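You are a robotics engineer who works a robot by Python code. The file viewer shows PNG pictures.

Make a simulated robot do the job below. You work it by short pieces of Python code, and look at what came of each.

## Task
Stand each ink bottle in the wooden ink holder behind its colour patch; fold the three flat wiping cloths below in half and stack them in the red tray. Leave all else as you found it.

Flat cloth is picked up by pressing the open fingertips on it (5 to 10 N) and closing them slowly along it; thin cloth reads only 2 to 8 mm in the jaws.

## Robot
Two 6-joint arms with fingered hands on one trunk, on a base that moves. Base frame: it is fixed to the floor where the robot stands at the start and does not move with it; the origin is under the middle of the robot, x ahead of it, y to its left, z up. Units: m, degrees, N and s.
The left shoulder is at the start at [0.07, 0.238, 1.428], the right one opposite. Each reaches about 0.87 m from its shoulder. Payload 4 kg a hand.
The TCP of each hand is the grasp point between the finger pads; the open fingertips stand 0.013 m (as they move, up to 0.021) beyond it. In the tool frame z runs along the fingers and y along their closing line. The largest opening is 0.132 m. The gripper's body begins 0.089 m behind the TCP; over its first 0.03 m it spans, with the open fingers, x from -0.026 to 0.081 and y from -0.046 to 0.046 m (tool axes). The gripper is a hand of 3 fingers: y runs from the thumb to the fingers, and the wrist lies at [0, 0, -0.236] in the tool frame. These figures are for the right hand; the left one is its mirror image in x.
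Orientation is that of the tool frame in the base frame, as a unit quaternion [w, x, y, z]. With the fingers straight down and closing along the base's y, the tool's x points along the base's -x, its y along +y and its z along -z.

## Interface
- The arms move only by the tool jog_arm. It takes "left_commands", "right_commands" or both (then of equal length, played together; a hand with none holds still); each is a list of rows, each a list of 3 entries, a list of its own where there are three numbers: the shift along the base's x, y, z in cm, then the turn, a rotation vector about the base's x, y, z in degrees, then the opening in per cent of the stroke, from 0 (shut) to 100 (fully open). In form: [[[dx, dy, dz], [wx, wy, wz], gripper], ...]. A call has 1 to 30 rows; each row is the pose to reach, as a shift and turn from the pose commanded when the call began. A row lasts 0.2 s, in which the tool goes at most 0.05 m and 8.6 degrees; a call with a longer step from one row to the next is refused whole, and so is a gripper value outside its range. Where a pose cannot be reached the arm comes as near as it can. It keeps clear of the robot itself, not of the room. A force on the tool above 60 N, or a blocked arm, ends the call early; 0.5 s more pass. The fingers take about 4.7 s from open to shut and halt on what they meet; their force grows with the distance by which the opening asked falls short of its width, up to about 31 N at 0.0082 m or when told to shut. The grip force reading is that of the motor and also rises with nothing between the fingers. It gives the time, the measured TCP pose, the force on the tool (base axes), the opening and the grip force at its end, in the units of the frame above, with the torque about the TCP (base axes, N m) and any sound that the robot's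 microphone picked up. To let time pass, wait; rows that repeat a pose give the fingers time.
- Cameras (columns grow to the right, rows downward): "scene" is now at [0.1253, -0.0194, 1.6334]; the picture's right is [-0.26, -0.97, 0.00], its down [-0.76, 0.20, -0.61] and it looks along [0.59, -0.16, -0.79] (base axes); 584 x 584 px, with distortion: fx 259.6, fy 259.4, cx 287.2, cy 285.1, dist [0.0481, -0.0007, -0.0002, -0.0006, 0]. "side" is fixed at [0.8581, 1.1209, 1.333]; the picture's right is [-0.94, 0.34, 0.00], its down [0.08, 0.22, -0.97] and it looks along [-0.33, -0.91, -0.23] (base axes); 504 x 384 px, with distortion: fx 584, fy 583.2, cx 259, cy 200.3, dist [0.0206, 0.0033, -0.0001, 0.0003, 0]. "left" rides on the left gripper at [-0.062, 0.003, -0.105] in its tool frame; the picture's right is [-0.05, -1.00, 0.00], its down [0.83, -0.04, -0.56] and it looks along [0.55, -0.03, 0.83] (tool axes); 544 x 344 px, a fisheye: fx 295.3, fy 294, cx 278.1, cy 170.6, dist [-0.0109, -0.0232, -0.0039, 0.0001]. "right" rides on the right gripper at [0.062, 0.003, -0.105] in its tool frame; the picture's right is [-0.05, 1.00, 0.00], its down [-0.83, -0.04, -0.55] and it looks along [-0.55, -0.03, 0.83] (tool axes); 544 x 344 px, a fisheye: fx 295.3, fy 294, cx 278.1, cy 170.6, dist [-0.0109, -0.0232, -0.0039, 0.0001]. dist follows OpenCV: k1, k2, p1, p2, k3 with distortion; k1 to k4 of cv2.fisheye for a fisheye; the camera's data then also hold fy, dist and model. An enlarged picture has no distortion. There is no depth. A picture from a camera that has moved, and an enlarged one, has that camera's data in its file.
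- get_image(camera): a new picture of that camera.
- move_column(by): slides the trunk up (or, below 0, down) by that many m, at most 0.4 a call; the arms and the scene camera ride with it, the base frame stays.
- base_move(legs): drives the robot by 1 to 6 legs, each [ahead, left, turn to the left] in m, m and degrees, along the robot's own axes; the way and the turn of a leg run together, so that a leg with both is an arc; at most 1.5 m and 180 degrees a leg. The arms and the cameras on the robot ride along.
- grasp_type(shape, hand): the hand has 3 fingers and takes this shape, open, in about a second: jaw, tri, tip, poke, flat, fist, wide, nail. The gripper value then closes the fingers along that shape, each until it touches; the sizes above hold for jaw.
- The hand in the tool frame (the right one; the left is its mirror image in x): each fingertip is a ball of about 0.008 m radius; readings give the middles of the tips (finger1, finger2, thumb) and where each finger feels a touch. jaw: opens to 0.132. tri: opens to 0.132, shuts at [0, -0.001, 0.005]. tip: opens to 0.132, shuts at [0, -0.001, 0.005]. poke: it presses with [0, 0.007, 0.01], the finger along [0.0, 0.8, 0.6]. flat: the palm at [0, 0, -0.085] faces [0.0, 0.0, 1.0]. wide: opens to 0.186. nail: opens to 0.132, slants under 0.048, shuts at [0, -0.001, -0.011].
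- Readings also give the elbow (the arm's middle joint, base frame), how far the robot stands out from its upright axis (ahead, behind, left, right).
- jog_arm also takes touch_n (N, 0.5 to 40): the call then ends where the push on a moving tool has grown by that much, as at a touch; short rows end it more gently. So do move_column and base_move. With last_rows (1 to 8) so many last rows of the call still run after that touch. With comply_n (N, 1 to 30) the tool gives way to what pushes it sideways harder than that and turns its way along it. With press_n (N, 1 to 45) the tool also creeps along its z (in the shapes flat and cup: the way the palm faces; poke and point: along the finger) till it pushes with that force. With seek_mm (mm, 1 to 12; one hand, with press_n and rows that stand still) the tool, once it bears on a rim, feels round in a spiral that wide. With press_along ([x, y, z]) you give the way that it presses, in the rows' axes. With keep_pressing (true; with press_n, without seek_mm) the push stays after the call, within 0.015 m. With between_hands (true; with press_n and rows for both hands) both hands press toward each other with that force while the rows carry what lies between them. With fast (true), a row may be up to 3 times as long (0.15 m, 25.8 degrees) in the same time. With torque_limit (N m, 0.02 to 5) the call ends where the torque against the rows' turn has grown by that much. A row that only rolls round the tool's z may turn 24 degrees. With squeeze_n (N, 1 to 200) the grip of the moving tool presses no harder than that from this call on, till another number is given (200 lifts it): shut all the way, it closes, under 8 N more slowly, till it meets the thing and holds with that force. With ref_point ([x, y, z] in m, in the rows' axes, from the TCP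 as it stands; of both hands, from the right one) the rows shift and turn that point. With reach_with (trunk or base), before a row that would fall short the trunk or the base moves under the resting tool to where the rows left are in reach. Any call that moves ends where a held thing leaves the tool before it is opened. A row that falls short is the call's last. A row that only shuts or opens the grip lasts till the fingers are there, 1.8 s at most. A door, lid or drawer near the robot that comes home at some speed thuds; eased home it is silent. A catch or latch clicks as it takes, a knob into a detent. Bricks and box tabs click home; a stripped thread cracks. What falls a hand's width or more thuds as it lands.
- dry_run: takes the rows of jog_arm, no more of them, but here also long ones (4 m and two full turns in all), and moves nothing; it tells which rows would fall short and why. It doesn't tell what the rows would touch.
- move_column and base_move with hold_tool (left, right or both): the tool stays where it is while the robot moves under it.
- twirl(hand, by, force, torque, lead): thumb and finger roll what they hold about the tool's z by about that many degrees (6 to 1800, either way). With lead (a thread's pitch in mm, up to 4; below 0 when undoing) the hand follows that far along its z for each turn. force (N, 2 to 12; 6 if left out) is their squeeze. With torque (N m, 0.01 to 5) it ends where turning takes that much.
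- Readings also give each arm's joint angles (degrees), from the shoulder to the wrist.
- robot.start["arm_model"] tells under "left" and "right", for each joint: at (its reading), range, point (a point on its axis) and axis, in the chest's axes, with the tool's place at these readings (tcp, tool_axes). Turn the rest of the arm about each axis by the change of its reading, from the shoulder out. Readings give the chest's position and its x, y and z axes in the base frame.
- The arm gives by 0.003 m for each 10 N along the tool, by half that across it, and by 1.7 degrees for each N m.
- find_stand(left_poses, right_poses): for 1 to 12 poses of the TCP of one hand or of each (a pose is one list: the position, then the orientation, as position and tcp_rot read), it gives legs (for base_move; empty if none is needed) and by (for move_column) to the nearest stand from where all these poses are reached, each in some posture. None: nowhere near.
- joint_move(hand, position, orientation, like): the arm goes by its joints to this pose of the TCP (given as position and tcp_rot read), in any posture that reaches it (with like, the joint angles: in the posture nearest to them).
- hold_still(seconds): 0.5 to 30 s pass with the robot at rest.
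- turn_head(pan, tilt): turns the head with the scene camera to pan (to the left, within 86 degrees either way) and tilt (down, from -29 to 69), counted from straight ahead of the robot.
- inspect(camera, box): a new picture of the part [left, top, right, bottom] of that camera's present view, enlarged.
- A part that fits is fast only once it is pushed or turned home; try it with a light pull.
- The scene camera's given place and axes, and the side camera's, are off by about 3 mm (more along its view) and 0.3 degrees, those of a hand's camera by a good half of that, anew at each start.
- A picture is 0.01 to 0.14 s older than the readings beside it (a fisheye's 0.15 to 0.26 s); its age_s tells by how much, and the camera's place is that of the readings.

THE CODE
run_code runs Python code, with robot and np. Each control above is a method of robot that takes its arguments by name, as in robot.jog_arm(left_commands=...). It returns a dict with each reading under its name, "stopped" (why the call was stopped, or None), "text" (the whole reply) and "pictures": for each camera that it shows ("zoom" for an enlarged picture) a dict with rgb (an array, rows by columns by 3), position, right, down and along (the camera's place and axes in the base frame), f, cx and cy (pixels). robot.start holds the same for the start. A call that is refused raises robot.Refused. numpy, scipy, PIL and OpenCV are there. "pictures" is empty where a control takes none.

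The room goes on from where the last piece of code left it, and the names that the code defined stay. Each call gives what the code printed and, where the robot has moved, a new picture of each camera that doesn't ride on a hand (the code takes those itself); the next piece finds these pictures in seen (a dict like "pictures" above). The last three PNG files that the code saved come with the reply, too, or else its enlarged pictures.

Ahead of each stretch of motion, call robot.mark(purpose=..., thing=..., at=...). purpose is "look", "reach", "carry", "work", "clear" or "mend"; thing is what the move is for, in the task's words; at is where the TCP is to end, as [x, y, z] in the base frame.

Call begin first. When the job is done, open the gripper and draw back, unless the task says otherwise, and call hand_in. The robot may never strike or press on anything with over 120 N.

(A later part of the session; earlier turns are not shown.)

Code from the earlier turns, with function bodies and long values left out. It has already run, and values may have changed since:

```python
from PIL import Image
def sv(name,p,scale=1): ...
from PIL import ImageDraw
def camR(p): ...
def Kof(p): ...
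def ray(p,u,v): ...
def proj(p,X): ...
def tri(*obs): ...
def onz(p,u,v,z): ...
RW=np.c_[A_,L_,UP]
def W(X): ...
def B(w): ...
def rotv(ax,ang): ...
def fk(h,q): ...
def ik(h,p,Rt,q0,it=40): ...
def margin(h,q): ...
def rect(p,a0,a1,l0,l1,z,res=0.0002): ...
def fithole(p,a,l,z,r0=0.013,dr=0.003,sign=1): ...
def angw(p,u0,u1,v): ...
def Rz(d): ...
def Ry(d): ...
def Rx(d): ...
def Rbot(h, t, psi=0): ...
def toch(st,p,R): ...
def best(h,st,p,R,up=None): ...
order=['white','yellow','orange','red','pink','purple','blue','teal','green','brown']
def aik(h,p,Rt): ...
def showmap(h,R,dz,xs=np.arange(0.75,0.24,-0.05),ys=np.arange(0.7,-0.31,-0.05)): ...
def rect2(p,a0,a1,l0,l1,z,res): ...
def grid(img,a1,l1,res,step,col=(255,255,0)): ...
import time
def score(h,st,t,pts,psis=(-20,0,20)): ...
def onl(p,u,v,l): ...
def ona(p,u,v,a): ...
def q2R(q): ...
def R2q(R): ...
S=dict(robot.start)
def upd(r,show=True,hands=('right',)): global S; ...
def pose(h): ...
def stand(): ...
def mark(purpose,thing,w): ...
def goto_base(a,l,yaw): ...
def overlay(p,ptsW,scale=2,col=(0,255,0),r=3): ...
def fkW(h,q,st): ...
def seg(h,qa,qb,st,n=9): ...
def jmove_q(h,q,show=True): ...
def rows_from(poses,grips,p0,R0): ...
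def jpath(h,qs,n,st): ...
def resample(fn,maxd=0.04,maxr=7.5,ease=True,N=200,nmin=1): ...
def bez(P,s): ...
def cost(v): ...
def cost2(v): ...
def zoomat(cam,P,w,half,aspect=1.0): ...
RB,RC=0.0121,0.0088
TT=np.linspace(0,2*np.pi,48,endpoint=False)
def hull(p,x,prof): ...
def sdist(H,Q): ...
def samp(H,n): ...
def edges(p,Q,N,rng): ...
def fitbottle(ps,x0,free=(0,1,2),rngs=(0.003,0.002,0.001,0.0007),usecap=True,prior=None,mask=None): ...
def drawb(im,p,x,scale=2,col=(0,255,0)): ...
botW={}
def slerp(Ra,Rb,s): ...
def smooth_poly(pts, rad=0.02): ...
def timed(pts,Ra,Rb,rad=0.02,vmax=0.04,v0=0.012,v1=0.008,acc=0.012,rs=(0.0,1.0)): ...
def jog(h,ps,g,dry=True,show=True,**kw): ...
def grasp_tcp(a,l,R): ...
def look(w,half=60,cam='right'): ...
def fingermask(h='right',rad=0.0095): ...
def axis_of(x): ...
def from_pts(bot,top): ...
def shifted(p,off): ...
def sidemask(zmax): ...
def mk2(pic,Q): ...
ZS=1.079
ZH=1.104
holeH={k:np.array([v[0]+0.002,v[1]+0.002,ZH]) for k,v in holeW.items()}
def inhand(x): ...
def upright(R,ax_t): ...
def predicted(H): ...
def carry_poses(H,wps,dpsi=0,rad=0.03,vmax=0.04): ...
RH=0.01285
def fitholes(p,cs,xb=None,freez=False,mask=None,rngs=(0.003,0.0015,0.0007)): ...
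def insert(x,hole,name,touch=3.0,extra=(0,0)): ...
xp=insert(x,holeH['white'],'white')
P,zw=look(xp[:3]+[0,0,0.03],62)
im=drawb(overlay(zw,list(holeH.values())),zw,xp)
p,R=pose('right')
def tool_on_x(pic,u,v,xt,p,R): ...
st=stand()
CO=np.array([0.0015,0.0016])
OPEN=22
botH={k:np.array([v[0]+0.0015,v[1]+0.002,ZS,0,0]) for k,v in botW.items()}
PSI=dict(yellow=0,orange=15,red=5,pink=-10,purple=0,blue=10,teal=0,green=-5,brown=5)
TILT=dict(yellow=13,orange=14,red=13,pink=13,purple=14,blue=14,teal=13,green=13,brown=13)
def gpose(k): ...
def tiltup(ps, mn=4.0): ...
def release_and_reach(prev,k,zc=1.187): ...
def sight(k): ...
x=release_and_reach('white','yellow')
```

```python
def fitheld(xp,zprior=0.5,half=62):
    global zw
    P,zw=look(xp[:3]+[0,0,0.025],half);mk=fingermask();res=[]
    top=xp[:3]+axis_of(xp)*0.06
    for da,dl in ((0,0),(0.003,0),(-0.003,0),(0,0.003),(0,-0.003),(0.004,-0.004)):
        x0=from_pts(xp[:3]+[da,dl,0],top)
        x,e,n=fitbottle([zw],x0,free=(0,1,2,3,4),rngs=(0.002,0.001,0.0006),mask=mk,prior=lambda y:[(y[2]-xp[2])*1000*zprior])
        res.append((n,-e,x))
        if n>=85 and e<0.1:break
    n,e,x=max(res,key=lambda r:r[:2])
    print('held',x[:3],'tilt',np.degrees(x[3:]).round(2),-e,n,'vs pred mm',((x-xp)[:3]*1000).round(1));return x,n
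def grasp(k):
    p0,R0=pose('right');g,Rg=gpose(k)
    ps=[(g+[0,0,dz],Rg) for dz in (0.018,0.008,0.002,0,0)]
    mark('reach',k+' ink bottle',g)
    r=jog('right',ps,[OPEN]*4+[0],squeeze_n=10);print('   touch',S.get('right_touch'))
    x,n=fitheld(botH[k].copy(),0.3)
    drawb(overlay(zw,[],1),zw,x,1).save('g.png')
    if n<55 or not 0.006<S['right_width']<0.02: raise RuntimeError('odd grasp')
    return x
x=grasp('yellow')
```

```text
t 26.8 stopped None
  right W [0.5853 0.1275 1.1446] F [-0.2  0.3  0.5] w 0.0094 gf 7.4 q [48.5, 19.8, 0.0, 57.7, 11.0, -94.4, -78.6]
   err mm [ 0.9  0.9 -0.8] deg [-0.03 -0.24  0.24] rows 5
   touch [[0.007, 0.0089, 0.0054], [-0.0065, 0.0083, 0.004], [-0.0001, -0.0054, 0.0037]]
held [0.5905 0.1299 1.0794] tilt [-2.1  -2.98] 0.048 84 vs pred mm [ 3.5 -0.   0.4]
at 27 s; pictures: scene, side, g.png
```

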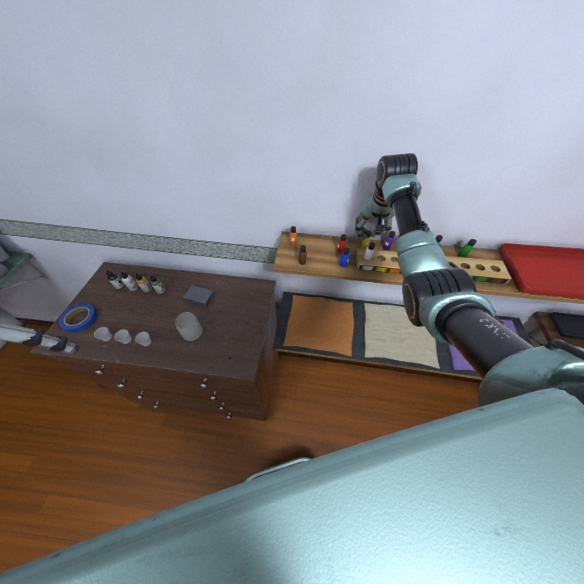

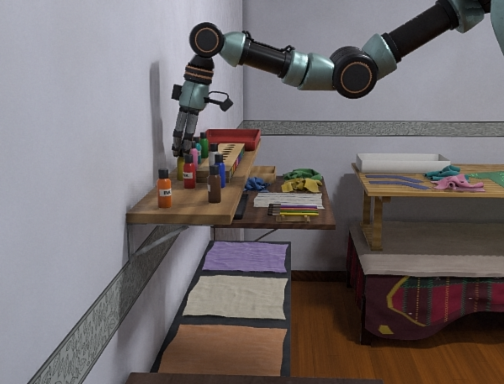

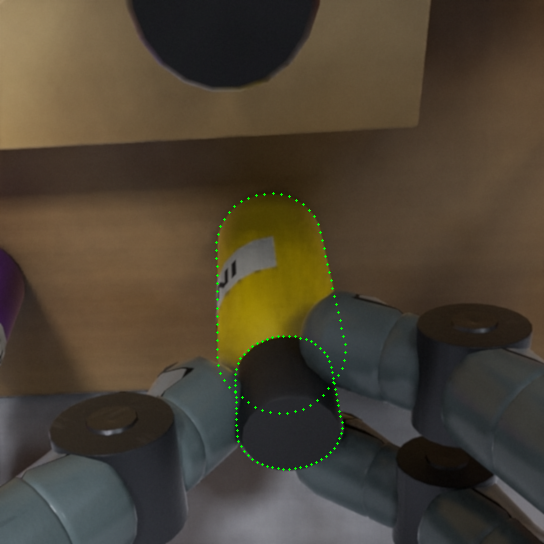

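```python
CO=np.array([0.001,0.0028])
standing={k:botH[k][:3].copy() for k in order[1:]};standing['white']=holeH['white']-[0,0,0.0135]
def clearance(k,ps,H):
    Bt=np.array([pose('right')[0]+pose('right')[1]@H[0]]+[p+R@H[0] for p,R in ps]);m=(9,None)
    D=np.vstack([np.linspace(a,b,8) for a,b in zip(Bt[:-1],Bt[1:])])
    for j,c in standing.items():
        if j==k:continue
        dh=np.linalg.norm(D[:,:2]-c[:2],axis=1)-2*RB;dz=D[:,2]-(c[2]+0.067)
        d=np.maximum(dh,dz).min()
        if d<m[0]:m=(round(float(d),4),j)
    over=(D[:,0]>0.484-RB)&(D[:,0]<0.554+RB)&(D[:,1]<0.157+RB)
    return m,round(float((D[over,2]-ZH).min()),4)
def carry(k,x,via,dpsi=0,rad=0.025):
    H=inhand(x);hw=holeH[k]
    ps=tiltup(carry_poses(H,list(via)+[hw+[-0.001,0,0.009]],dpsi=dpsi,rad=rad),3.0)
    c=clearance(k,ps,H);print('clearance',c,'min margin',round(min(best('right',stand(),p,R,False)[0] for p,R in ps),1))
    if c[0][0]<0.006 or c[1]<0.005: raise RuntimeError('too close')
    mark('carry',k+' ink bottle',ps[-1][0]-[0,0,0.022])
    jog('right',ps,0)
    return aim(k,H)
def aim(k,H):
    x,n=fitheld(predicted(H));d,e,nh=fitholes(zw,[holeH[k]],x,mask=fingermask())
    print('hole shift mm',(d*1000).round(1),e,nh)
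    im=drawb(overlay(zw,[holeH[k]+d],1),zw,x,1);dr=ImageDraw.Draw(im)
    for u,v in proj(zw,(holeH[k]+d+np.c_[RH*np.cos(TT),RH*np.sin(TT),0*TT])@RW.T):dr.ellipse([u-1,v-1,u+1,v+1],fill=(255,0,0))
    im.save('h.png')
    if n<55 or nh<18 or np.abs(d).max()>0.004: raise RuntimeError('unsure fit')
    for j in order[order.index(k):]:holeH[j]=holeH[j]+d
    return x
def put(k,x):
    xp=insert(x,holeH[k],k,extra=(-0.0002,-0.0003));depth=holeH[k][2]-xp[2]
    P,z=look(xp[:3]+[0,0,0.03],70)
    ims=[Image.open(n) for n in ('g.png','h.png')]+[Image.fromarray(z['rgb'])]
    o=Image.new('RGB',(544*3,544));[o.paste(im,(544*i,0)) for i,im in enumerate(ims)];o.save('all.png')
    import os
    for n in ('g.png','h.png','s.png'):
        if os.path.exists(n):os.remove(n)
    if depth<0.011: raise RuntimeError('not seated')
    standing[k]=holeH[k]-[0,0,0.0135]
x=carry('yellow',x,[[x[0],x[1],1.119],[0.558,0.092,1.119]],dpsi=10,rad=[0.022,0.02])
put('yellow',x)
```

```text
clearance ((0.0154, 'white'), 0.0094) min margin 7.4
t 28.5 stopped None
  right W [0.5176 0.0824 1.1786] F [0. 0. 0.] w 0.0086 gf 10.0 q [37.1, 31.1, 0.0, 80.1, 28.9, -108.1, -82.1]
   err mm [-0.8 -1.  -0.1] deg [ 0.15  0.4  -0.24] rows 6
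held [0.5202 0.0866 1.1131] tilt [-0.63 -1.6 ] 0.05 80 vs pred mm [ 2.1 -0.9 -0.3]
hole shift mm [-0.6 -2.2  0. ] 0.077 44
t 31.0 stopped stopped in row 8 (right hand): the force on the tool changed by as much as was asked; the commanded pose now lies on the row's line, as far along as the tool got
  right W [0.5198 0.0812 1.1558] F [-0.5  0.5  1.4] w 0.0086 gf 9.8 q [36.8, 30.6, 0.0, 76.1, 28.9, -105.6, -83.7]
   err mm [1.1 0.2 2.4] deg [-0.12 -0.13  0.22] rows 8
bottom depth mm 14.1 moment [-0.05, -0.03, -0.01] []
at 31 s; pictures: scene, side, all.png
```

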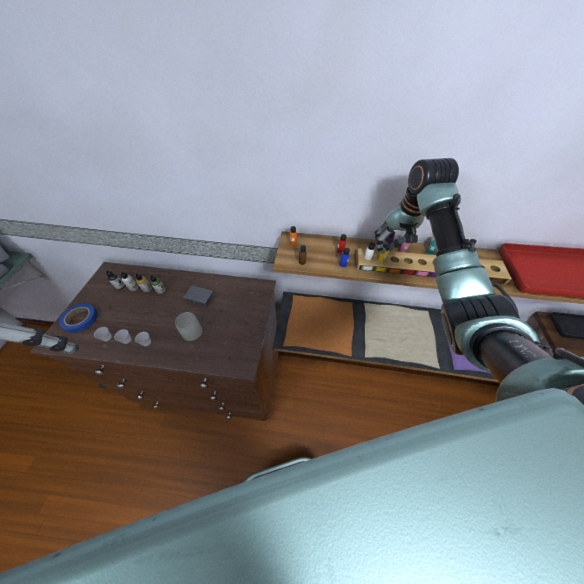

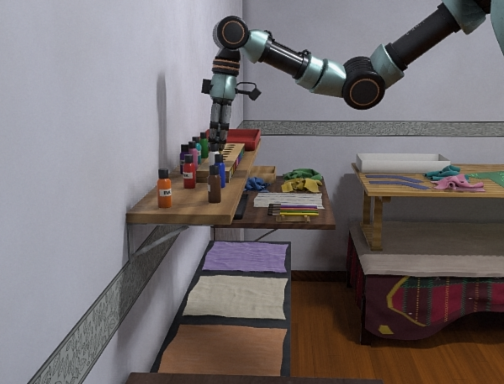

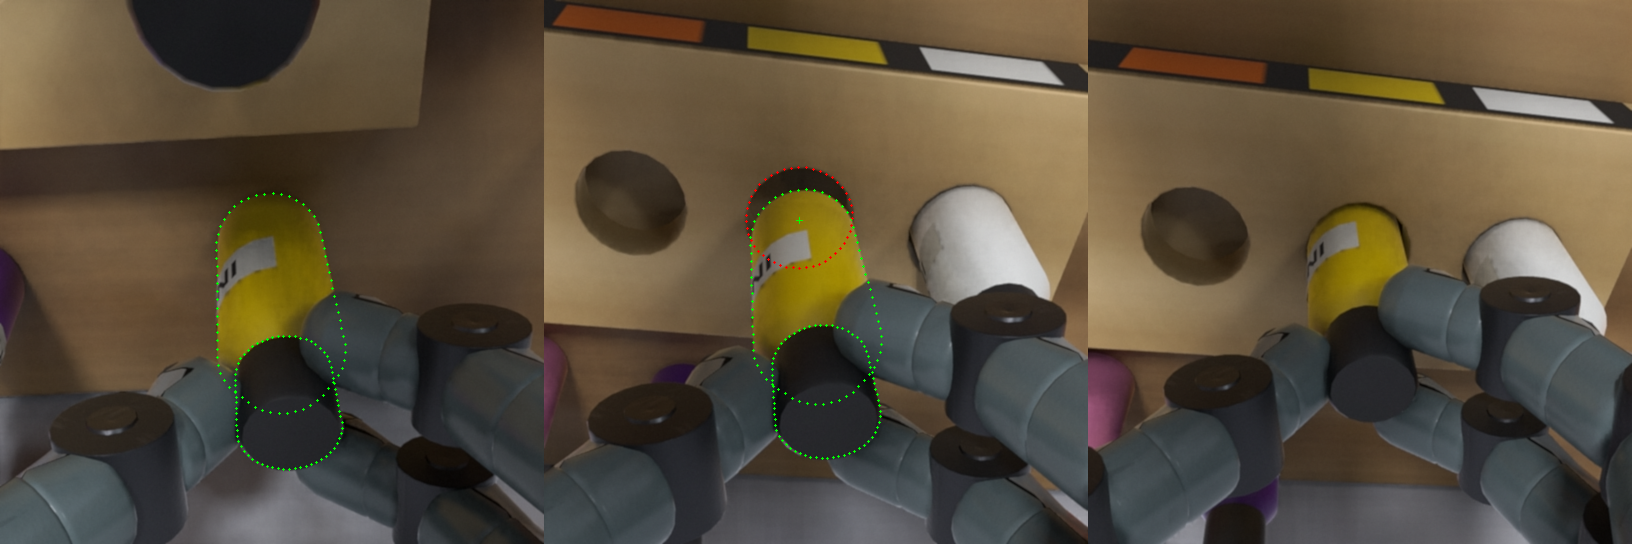

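```python
def release_and_reach(prev,k,zc=1.188):
    p0,R0=pose('right');g,Rg=gpose(k);e=g+[0,0,0.027]
    ps=timed([p0,[p0[0],p0[1],zc],[e[0],e[1],zc-0.003],e],R0,Rg,rad=[0.015,0.016],vmax=0.044,v0=0.012,v1=0.008,rs=(0.15,0.9))
    ps=tiltup(ps);gs=np.interp(np.arange(len(ps)),[1,3],[13,OPEN])
    d=robot.dry_run(right_commands=rows_from(ps+[(g,Rg)],list(gs)+[OPEN],p0,R0))
    if 'every row' not in d['text']: raise RuntimeError(d['text'])
    mark('clear',prev+' ink bottle',p0)
    jog('right',[(p0,R0)],13,dry=False,show=False)
    mark('reach',k+' ink bottle',g)
    jog('right',ps,gs)
    return sight(k)
TILT['orange']=16;PSI['orange']=15
g,Rg=gpose('orange');print(best('right',stand(),g,Rg,False))
release_and_reach('yellow','orange')
x=grasp('orange')
```

```text
(np.float64(19.65292144687068), array([ 64.855 ,  -3.3471,   0.    ,  29.4264,  -4.4972, -78.6122, -78.8226]))
t 35.3 stopped None
  right W [0.575  0.3637 1.1717] F [-0.1  0.3  0.3] w 0.0293 gf 0.1 q [63.9, -3.4, 0.0, 36.5, -4.5, -84.5, -79.3]
   err mm [ 0.1 -0.1 -0.6] deg [-0.03 -0.03  0.01] rows 10
seen orange [0.5776 0.3672] shift mm [ 1.6 -1.5] 0.102 139
t 37.9 stopped None
  right W [0.5774 0.3629 1.1459] F [-0.4  0.2  0.3] w 0.0079 gf 7.0 q [64.3, -3.1, 0.0, 31.2, -4.3, -79.5, -79.1]
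   err mm [0.9 0.6 0.6] deg [-0.03 -0.03  0.01] rows 5
   touch [[0.007, 0.0085, 0.0095], [-0.0067, 0.0068, 0.0041], [-0.0008, -0.007, 0.0038]]
held [0.5825 0.3656 1.0775] tilt [-1.5  -0.85] 0.091 85 vs pred mm [ 4.9 -1.6 -1.5]
at 38 s; pictures: scene, side, s.png, g.png
```

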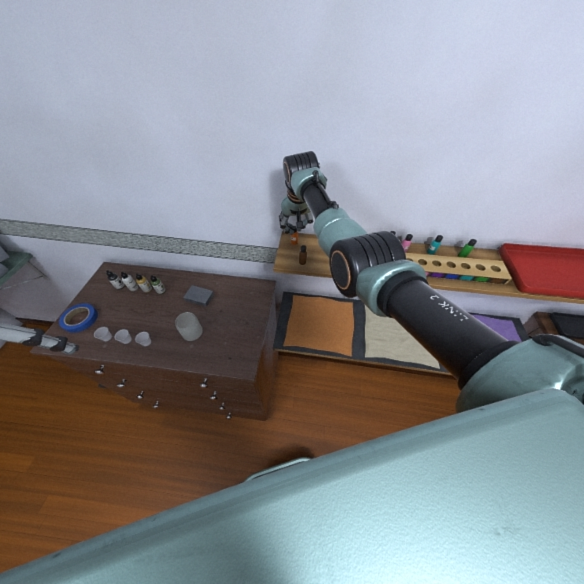

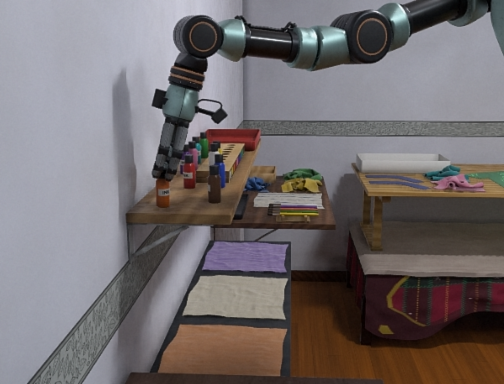

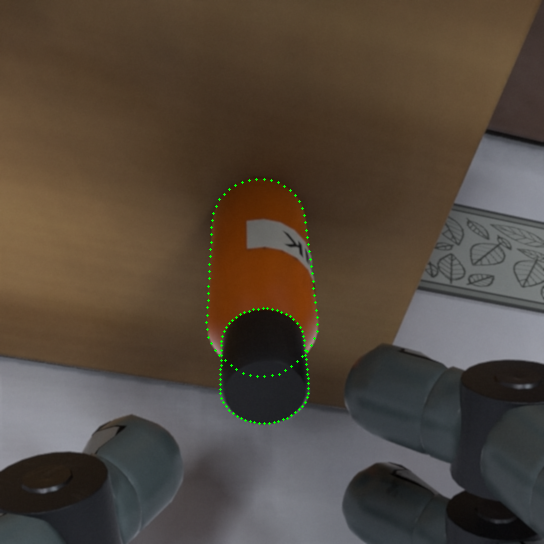

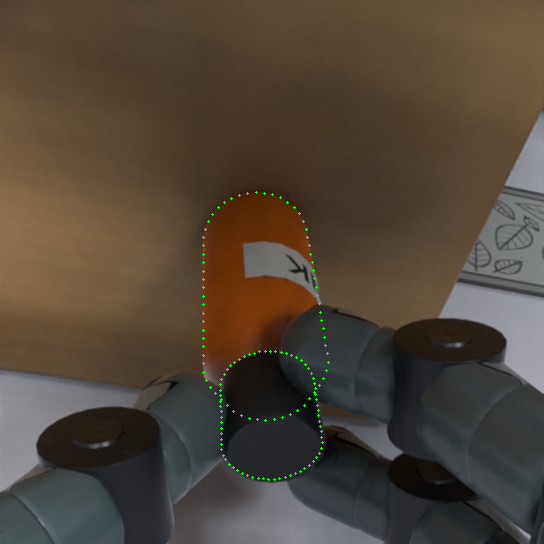

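```python
x=carry('orange',x,[[x[0],x[1],1.125],[0.575,0.25,1.160],[0.566,0.16,1.158],[0.553,0.06,1.140],[0.526,0.047,1.130]],dpsi=-10,rad=[0.035,0.04,0.04,0.02,0.012])
put('orange',x)
```

```text
clearance ((0.0112, 'yellow'), 0.0094) min margin 8.5
t 41.7 stopped None
  right W [0.5133 0.0423 1.1817] F [-0.6  0.4  0. ] w 0.0077 gf 7.0 q [29.3, 39.5, 0.0, 87.7, 35.8, -102.1, -74.5]
   err mm [-0.7 -0.3 -0.1] deg [-0.11  0.1  -0.03] rows 13
held [0.518  0.0457 1.1134] tilt [-0.16 -0.03] 0.091 90 vs pred mm [ 0.  -0.2  0.1]
hole shift mm [0.7 1.5 0. ] 0.066 40
t 43.5 stopped None
  right W [0.5156 0.0442 1.1574] F [-0.2  0.   1.7] w 0.0077 gf 7.2 q [27.3, 38.6, 0.0, 86.1, 35.2, -98.2, -75.0]
   err mm [-0.   0.3  1.2] deg [ 0.53 -0.45  0.08] rows 8
bottom depth mm 15.2 moment [-0.02, -0.03, 0.0] []
at 44 s; pictures: scene, side, all.png
```

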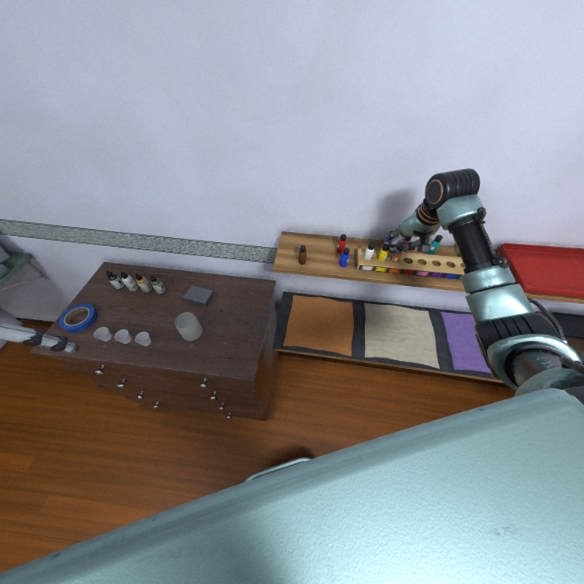

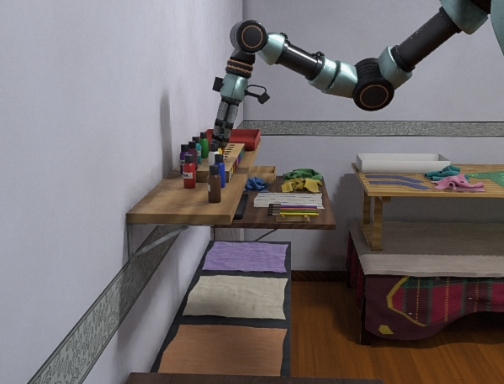

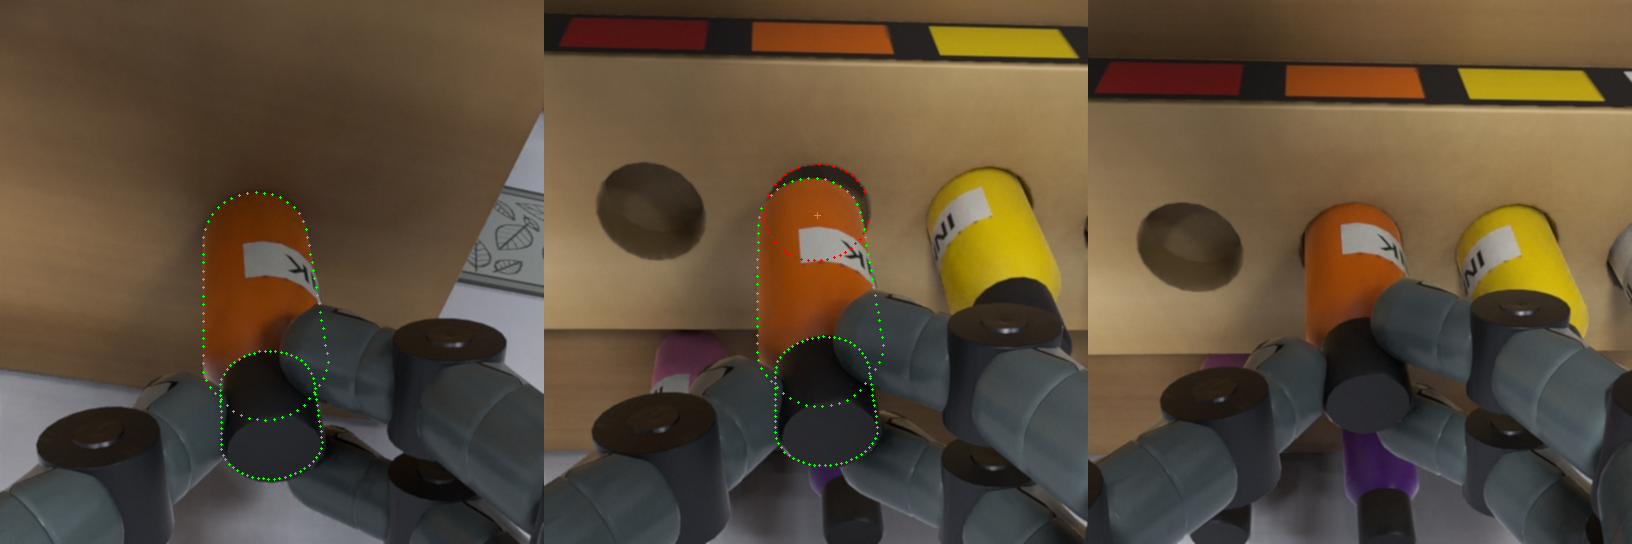

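```python
release_and_reach('orange','red')
x=grasp('red')
x=carry('red',x,[[x[0],x[1],1.125],[0.558,0.15,1.135],[0.556,0.035,1.135],[0.527,0.008,1.128]],dpsi=0,rad=[0.03,0.03,0.018,0.012])
put('red',x)
```

```text
t 47.1 stopped None
  right W [0.5577 0.2041 1.1721] F [-0.2  0.2  0.3] w 0.0276 gf 0.1 q [48.3, 11.7, 0.0, 65.7, 5.5, -101.6, -78.2]
   err mm [ 0.  -0.1 -0.3] deg [-0.14 -0.06  0.03] rows 7
seen red [0.5612 0.2073] shift mm [ 1.8 -1.6] 0.111 129
t 49.8 stopped None
  right W [0.5598 0.2023 1.1459] F [-0.3  0.3  0.5] w 0.0067 gf 7.3 q [47.0, 11.7, 0.0, 63.2, 5.6, -97.8, -78.3]
   err mm [ 0.3 -0.3  0.5] deg [-0.14 -0.06  0.03] rows 5
   touch [[0.0082, 0.0077, 0.0081], [-0.0069, 0.0073, 0.0036], [0.001, -0.0058, 0.0043]]
held [0.5644 0.2055 1.0786] tilt [-1.25 -1.83] 0.07 84 vs pred mm [ 3.2 -1.8 -0.4]
clearance ((0.0081, 'orange'), 0.0094) min margin 8.4
t 52.3 stopped None
  right W [0.5175 0.0031 1.18  ] F [-0.4  0.1 -0.5] w 0.0067 gf 6.9 q [32.2, 42.6, 0.0, 80.0, 38.3, -103.5, -79.5]
   err mm [ 0.5 -0.3 -0.8] deg [0.08 0.41 0.1 ] rows 10
held [0.5207 0.0077 1.1124] tilt [ 0.05 -0.77] 0.102 85 vs pred mm [ 1.1 -0.1 -0.2]
hole shift mm [-1.1 -1.4  0. ] 0.083 46
t 54.7 stopped stopped in row 8 (right hand): the force on the tool changed by as much as was asked; the commanded pose now lies on the row's line, as far along as the tool got
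  right W [0.5167 0.0015 1.1572] F [-0.3  0.2  1. ] w 0.0072 gf 7.7 q [30.8, 41.7, 0.0, 78.1, 37.6, -101.1, -80.4]
   err mm [-0.4 -0.1  1.7] deg [ 0.02 -0.18  0.03] rows 8
bottom depth mm 14.8 moment [-0.01, -0.05, 0.0] []
at 55 s; pictures: scene, side, all.png
```

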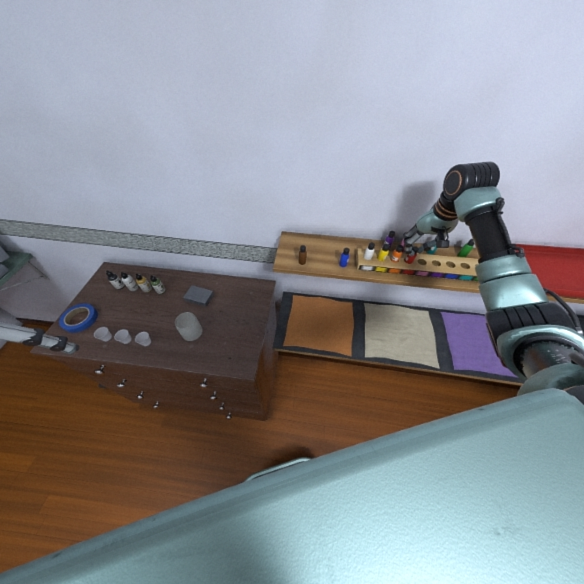

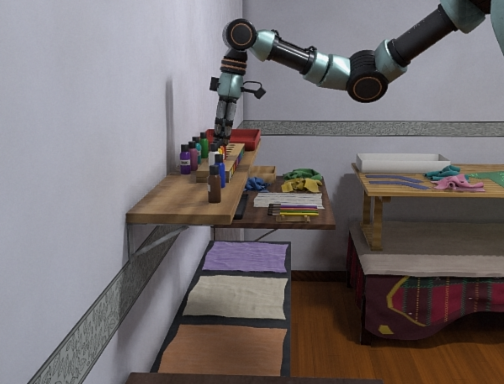

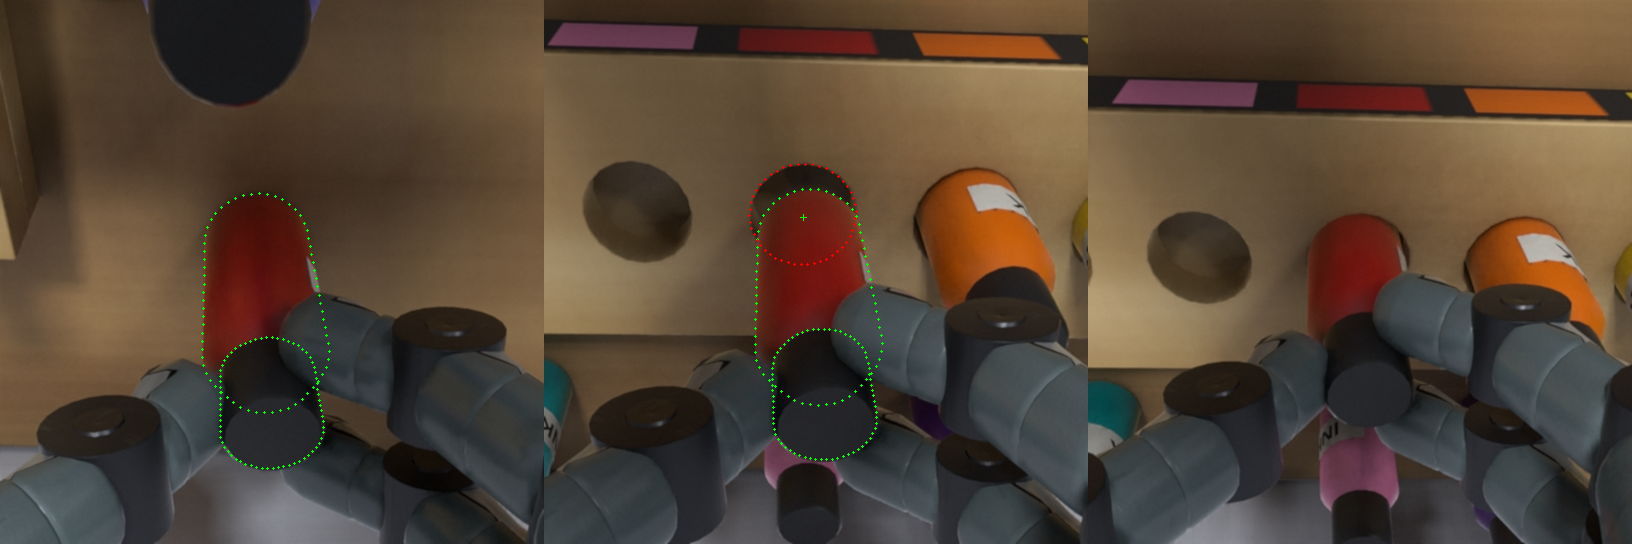

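```python
for k in ('pink','purple','blue','teal','green','brown'): botH[k][:2]+=[0.001,-0.0016]
def grasp(k):
    p0,R0=pose('right');g,Rg=gpose(k)
    ps=[(g+[0,0,dz],Rg) for dz in (0.018,0.008,0.002,0,0)]
    mark('reach',k+' ink bottle',g)
    r=jog('right',ps,[OPEN]*4+[0],squeeze_n=10);print('   touch',S.get('right_touch'))
    x,n=fitheld(botH[k].copy(),0.3)
    drawb(overlay(zw,[],1),zw,x,1).save('g.png')
    if n<55 or not 0.004<S['right_width']<0.02: raise RuntimeError('odd grasp')
    return x
release_and_reach('red','pink')
x=grasp('pink')
x=carry('pink',x,[[x[0],x[1],1.120],[0.558,-0.029,1.120]],dpsi=10,rad=[0.022,0.02])
put('pink',x)
Image.open('all.png').save('all1.png')
release_and_reach('pink','purple')
x=grasp('purple')
x=carry('purple',x,[[x[0],x[1],1.122],[0.556,-0.066,1.122]],dpsi=0,rad=[0.024,0.025])
put('purple',x)
```

```text
t 58.0 stopped None
  right W [0.5845 0.0051 1.1735] F [-0.5  0.2  0. ] w 0.0281 gf 0.1 q [47.2, 33.0, 0.0, 58.9, 19.5, -97.1, -74.9]
   err mm [-0.1  0.2  1.1] deg [-0.1   0.27 -0.24] rows 5
seen pink [0.5878 0.0083] shift mm [ 0.3 -0.7] 0.074 146
t 60.7 stopped None
  right W [0.5854 0.004  1.1444] F [-0.1  0.1  0.5] w 0.0074 gf 8.3 q [44.9, 32.6, 0.0, 57.2, 19.8, -92.8, -74.9]
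   err mm [ 0.5 -0.2 -1. ] deg [-0.15 -0.19 -0.35] rows 5
   touch [[0.0076, 0.0089, 0.0065], [-0.0063, 0.0085, 0.0034], [0.0, -0.005, 0.0042]]
held [0.5902 0.0059 1.0791] tilt [-3.27 -2.04] 0.051 88 vs pred mm [ 2.5 -2.5  0.1]
clearance ((0.0153, 'red'), 0.0094) min margin 14.6
t 62.3 stopped None
  right W [ 0.5164 -0.0393  1.1786] F [ 0.   0.2 -0.3] w 0.0077 gf 10.4 q [30.0, 48.5, 0.0, 77.2, 44.4, -100.1, -76.4]
   err mm [-0.6 -0.  -0. ] deg [ 0.18 -0.04  0.02] rows 6
held [ 0.5188 -0.0337  1.1134] tilt [-0.32 -0.56] 0.048 83 vs pred mm [ 0.8 -0.6 -0. ]
hole shift mm [-1.8  0.1  0. ] 0.097 44
t 63.8 stopped stopped in row 5 (right hand): the force on the tool changed by as much as was asked; the commanded pose now lies on the row's line, as far along as the tool got
  right W [ 0.5165 -0.039   1.169 ] F [0.1 0.2 1.4] w 0.0077 gf 9.8 q [30.0, 47.8, 0.0, 75.8, 44.0, -99.6, -77.4]
   err mm [ 0.7  0.4 15.9] deg [-0.05  0.31  0.3 ] rows 8
bottom depth mm 0.6 moment [0.02, 0.08, 0.01] []
Traceback (most recent call last):
  File "code38", line 15, in <module>
    put('pink',x)
    ~~~^^^^^^^^^^
  File "code34", line 39, in put
    if depth<0.011: raise RuntimeError('not seated')
                    ^^^^^^^^^^^^^^^^^^^^^^^^^^^^^^^^
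RuntimeError: not seated
at 64 s; pictures: scene, side, all.png
```

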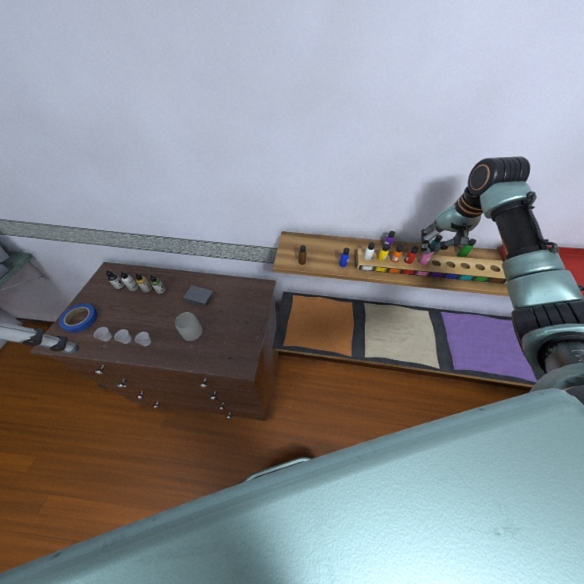

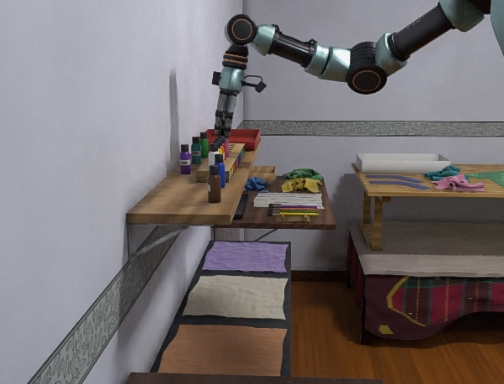

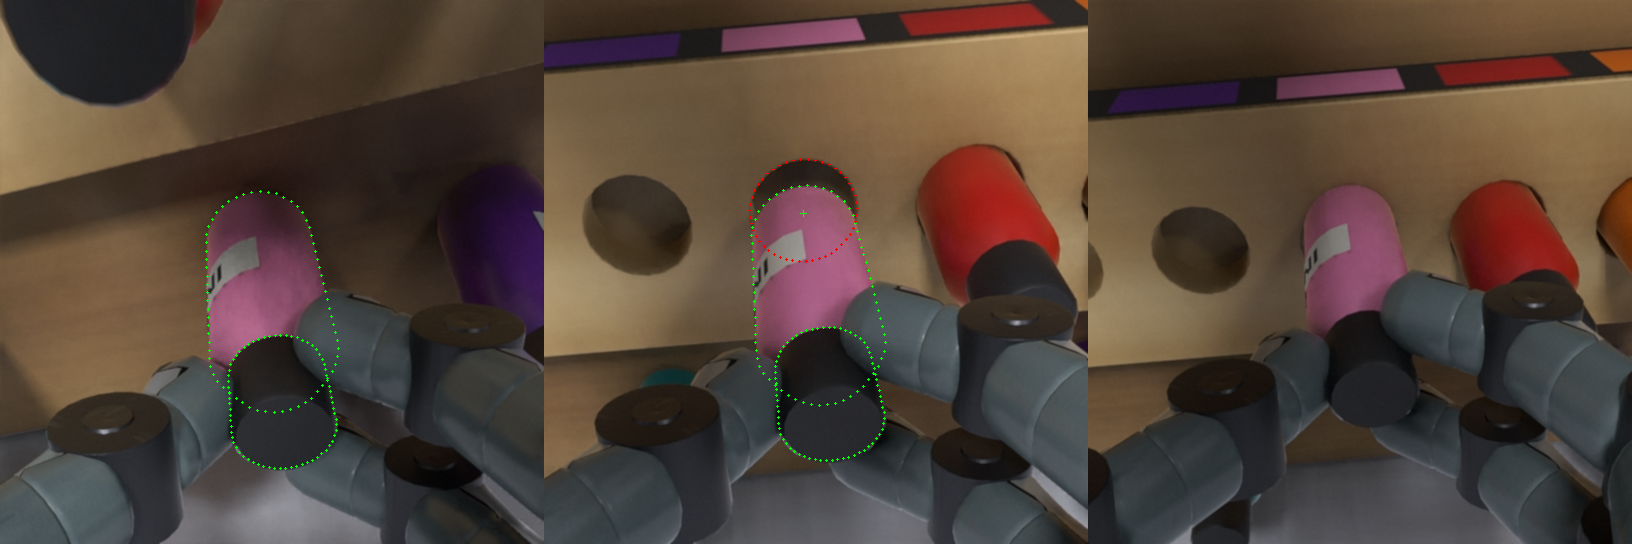

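```python
H=inhand(x) if False else None
p,R=pose('right')
xp=np.array([0.5183,-0.0335,1.1038,0,0])
x,n=fitheld(xp,0.3,half=75)
print('purple hole',holeH['purple'],fitholes(zw,[holeH['purple']],x),fitholes(zw,[holeH['purple']],x,freez=True))
print('pink',holeH['pink'])
z=zoomat('right',robot.get_image(camera='right')['pictures']['right'],x[:3],30,1.58)
im=drawb(overlay(z,[],2),z,x,2);dr=ImageDraw.Draw(im)
d=fitholes(zw,[holeH['purple']],x)[0]
for u,v in (proj(z,(holeH['pink']+d+np.c_[RH*np.cos(TT),RH*np.sin(TT),0*TT])@RW.T)+.5)*2-.5:dr.ellipse([u-1,v-1,u+1,v+1],fill=(255,0,0))
im.save('a.png')
print(S['right_wrist_force'],S['right_moment'])
```

```text
held [ 0.5173 -0.0331  1.1041] tilt [-0.08  0.72] 0.07 85 vs pred mm [-1.   0.4  0.3]
purple hole [ 0.5178 -0.0731  1.1044] (array([ 0.0028, -0.0001,  0.    ]), 0.082, 90) (array([ 0.0032, -0.0002, -0.0007]), 0.084, 89)
pink [ 0.5178 -0.0332  1.1044]
[0.2, 0.1, 1.4] [0.02, 0.08, 0.01]
at 64 s; pictures: a.png
```

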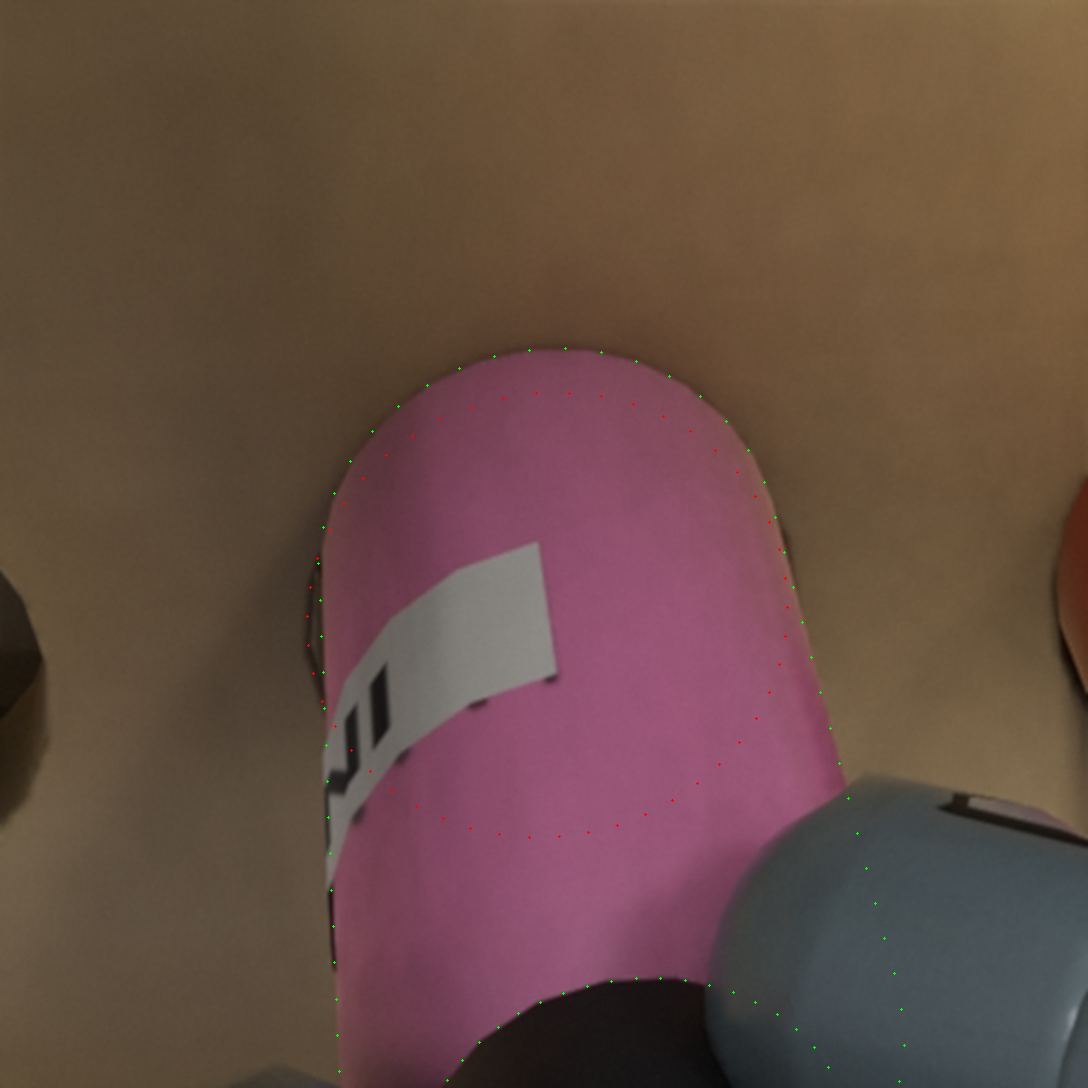

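```python
for j in order[4:]:holeH[j]=holeH[j]+[0.0027,-0.0001,0]
def reinsert(x,k):
    H=inhand(x);p0,R0=pose('right');R1=upright(R0,H[1]);hole=holeH[k]
    bs=[x[:3]+[0,0,0.002],hole+[0,0,0.002]]+[hole-[0,0,d] for d in (0.001,0.005,0.009,0.012,0.0145,0.0165)]
    ps=[(b-R1@H[0],R1) for b in bs]
    mark('mend',k+' ink bottle',ps[-2][0])
    jog('right',ps,0,touch_n=3.5);xp=predicted(H);print('depth',(hole[2]-xp[2])*1000);return xp
xp=reinsert(x,'pink')
P,z=look(xp[:3]+[0,0,0.03],70);sv('a.png',z)
print(fitholes(z,[holeH['purple']],xp))
```

```text
t 66.1 stopped stopped in row 8 (right hand): the force on the tool changed by as much as was asked; the commanded pose now lies on the row's line, as far along as the tool got
  right W [ 0.5194 -0.0392  1.1553] F [-0.3  0.2  1.3] w 0.0077 gf 10.3 q [28.7, 47.4, 0.0, 75.2, 43.8, -96.9, -77.7]
   err mm [0.5 0.1 2.5] deg [-0.01 -0.2  -0.02] rows 8
depth 13.968610574070173
(array([-0.0006,  0.0002,  0.    ]), 0.07, 90)
at 66 s; pictures: scene, side, a.png
```

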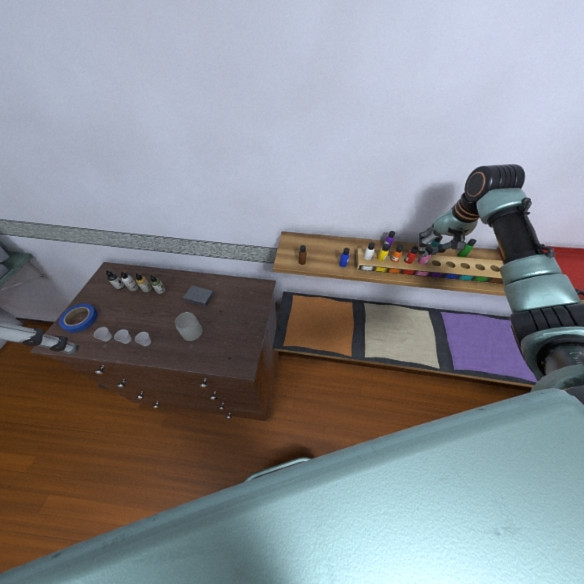

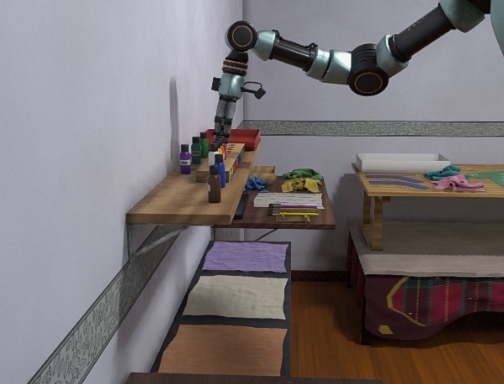

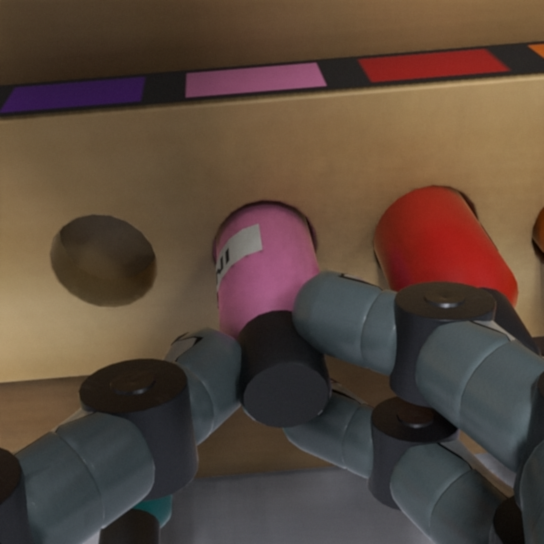

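```python
standing['pink']=holeH['pink']-[0,0,0.0135]
for j in order[5:]:holeH[j]=holeH[j]+[-0.0003,0.0001,0]
def carry(k,x,via,dpsi=0,rad=0.025):
    H=inhand(x);hw=holeH[k]
    ps=tiltup(carry_poses(H,list(via)+[hw+[-0.001,0,0.009]],dpsi=dpsi,rad=rad),3.0)
    ps.append((ps[-1][0]-[0,0,0.001],ps[-1][1]))
    c=clearance(k,ps,H);print('clearance',c,'min margin',round(min(best('right',stand(),p,R,False)[0] for p,R in ps),1))
    if c[0][0]<0.006 or c[1]<0.005: raise RuntimeError('too close')
    mark('carry',k+' ink bottle',ps[-1][0]-[0,0,0.022])
    jog('right',ps,0)
    return H
release_and_reach('pink','purple')
x=grasp('purple')
H=carry('purple',x,[[x[0],x[1],1.122],[0.556,-0.066,1.122]],dpsi=0,rad=[0.024,0.025])
xp=predicted(H)
for i in range(2):
    P,z=look(xp[:3]+[0,0,0.025],62);print(z['age_s'],z['position'],fitholes(z,[holeH['blue']],xp));time.sleep(0.4)
```

```text
t 69.3 stopped None
  right W [0.5938 0.0532 1.1724] F [-0.4 -0.1  0.7] w 0.0266 gf 0.0 q [48.9, 28.6, 0.0, 58.2, 17.9, -95.8, -82.7]
   err mm [ 0.1 -0.5  0. ] deg [ 0.24  0.22 -0.09] rows 6
seen purple [0.5968 0.0581] shift mm [ 0.9 -0.2] 0.109 123
t 71.8 stopped None
  right W [0.5943 0.0541 1.1457] F [-0.1  0.3  0.5] w 0.0082 gf 10.0 q [46.8, 27.9, 0.0, 57.0, 17.4, -92.0, -82.7]
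   err mm [-0.3  0.5  0.3] deg [-0.13 -0.33 -0.04] rows 5
   touch [[0.0064, 0.0091, 0.0063], [-0.0071, 0.0089, 0.0037], [0.0008, -0.005, 0.0039]]
held [0.5973 0.0572 1.0794] tilt [-2.63 -0.78] 0.062 91 vs pred mm [ 0.5 -0.9  0.4]
clearance ((0.0144, 'pink'), 0.0084) min margin 17.2
t 74.2 stopped None
  right W [ 0.5169 -0.0797  1.1778] F [-0.2  0.1  0. ] w 0.0084 gf 9.7 q [24.5, 55.6, 0.0, 77.3, 51.3, -93.1, -77.6]
   err mm [-0.2 -0.4 -0.7] deg [ 0.05 -0.01 -0.01] rows 9
0.198 [ 0.3671 -0.2425  1.2651] (array([ 0.0002, -0.0004,  0.    ]), 0.067, 90)
0.198 [ 0.3671 -0.2425  1.2651] (array([ 0.0002, -0.0004,  0.    ]), 0.07, 90)
at 74 s; pictures: scene, side, s.png, g.png
```

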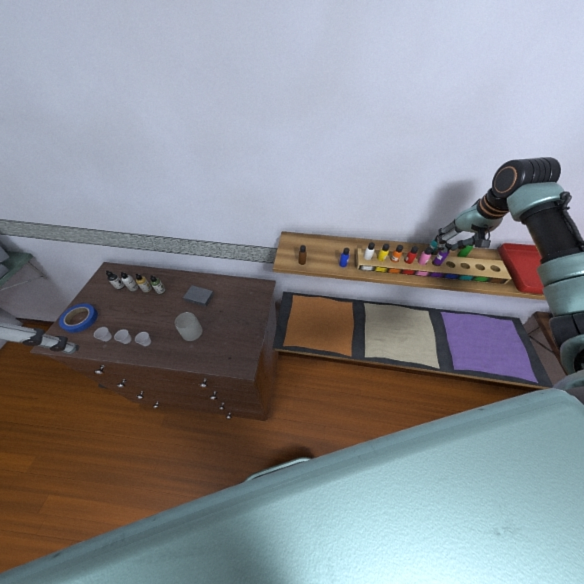

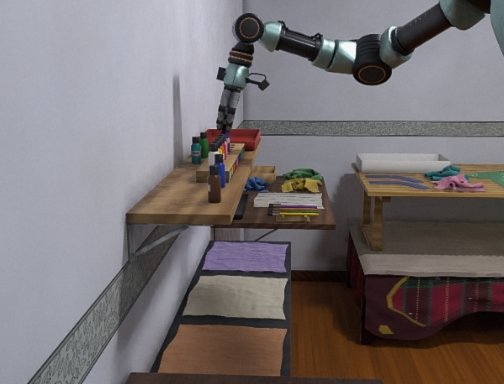

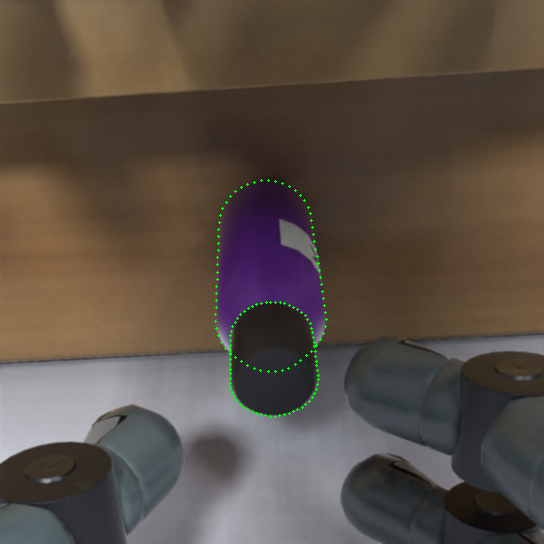

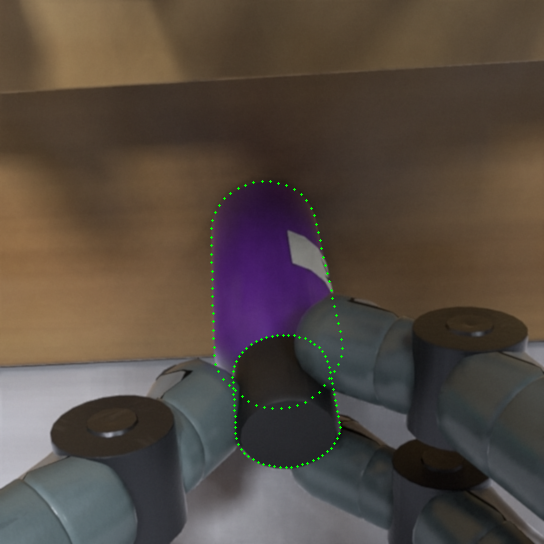

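```python
x=aim('purple',H);put('purple',x);Image.open('all.png').save('all1.png')
TILT['blue']=15
release_and_reach('purple','blue')
x=grasp('blue')
H=carry('blue',x,[[x[0],x[1],1.115],[0.560,0.160,1.125],[0.558,-0.09,1.128],[0.530,-0.113,1.124]],dpsi=-5,rad=[0.025,0.03,0.018,0.012])
x=aim('blue',H);put('blue',x)
```

```text
held [ 0.5198 -0.0736  1.1102] tilt [0.04 0.39] 0.088 89 vs pred mm [ 0.8 -0.1 -1.5]
hole shift mm [-0.  -0.2  0. ] 0.073 40
t 76.2 stopped None
  right W [ 0.5169 -0.0792  1.1569] F [0.1 0.  1.8] w 0.0084 gf 9.7 q [22.5, 54.6, 0.0, 76.5, 50.7, -90.0, -78.0]
   err mm [0.2 0.4 1.4] deg [0.11 0.05 0.  ] rows 8
bottom depth mm 15.1 moment [-0.02, -0.02, 0.0] []
t 80.2 stopped None
  right W [0.4983 0.1935 1.1728] F [-0.4 -0.2  0.2] w 0.0276 gf 0.2 q [35.9, 13.7, 0.0, 87.7, 9.7, -109.1, -79.6]
   err mm [-0.2  1.   0.5] deg [-0.46  0.08  0.33] rows 10
seen blue [0.5007 0.1986] shift mm [0.7 1.3] 0.104 145
t 82.7 stopped None
  right W [0.4996 0.1933 1.1453] F [-0.4  0.   0.9] w 0.0077 gf 7.0 q [33.4, 13.6, 0.0, 86.3, 9.8, -104.7, -79.0]
   err mm [ 0.4 -0.5 -0. ] deg [ 0.04 -0.14 -0.2 ] rows 5
   touch [[0.008, 0.0087, 0.0062], [-0.0057, 0.0076, 0.0044], [0.0003, -0.0051, 0.0043]]
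held [0.5037 0.197  1.0787] tilt [-1.27 -2.73] 0.045 93 vs pred mm [ 3.  -1.6 -0.3]
clearance ((0.0107, 'purple'), 0.0084) min margin 6.8
t 86.5 stopped None
  right W [ 0.518  -0.1188  1.1783] F [-0.1  0.2 -0.2] w 0.0084 gf 9.9 q [25.5, 58.6, 0.0, 70.7, 54.6, -91.7, -88.3]
   err mm [ 0.1 -0.5 -0.8] deg [0.52 0.05 0.19] rows 14
held [ 0.5192 -0.1132  1.1117] tilt [0.49 0.51] 0.066 88 vs pred mm [-0.1 -0.1 -0. ]
hole shift mm [-0.3  1.   0. ] 0.062 42
t 89.2 stopped stopped in row 8 (right hand): the force on the tool changed by as much as was asked; the commanded pose now lies on the row's line, as far along as the tool got
  right W [ 0.5177 -0.1178  1.1562] F [0.  0.2 1.6] w 0.0084 gf 9.4 q [23.2, 57.5, 0.0, 70.4, 53.8, -88.6, -88.3]
   err mm [-0.3 -0.2  1.6] deg [-0.01  0.15 -0.07] rows 8
bottom depth mm 14.9 moment [-0.08, -0.03, -0.01] []
at 89 s; pictures: scene, side, all1.png, all.png
```

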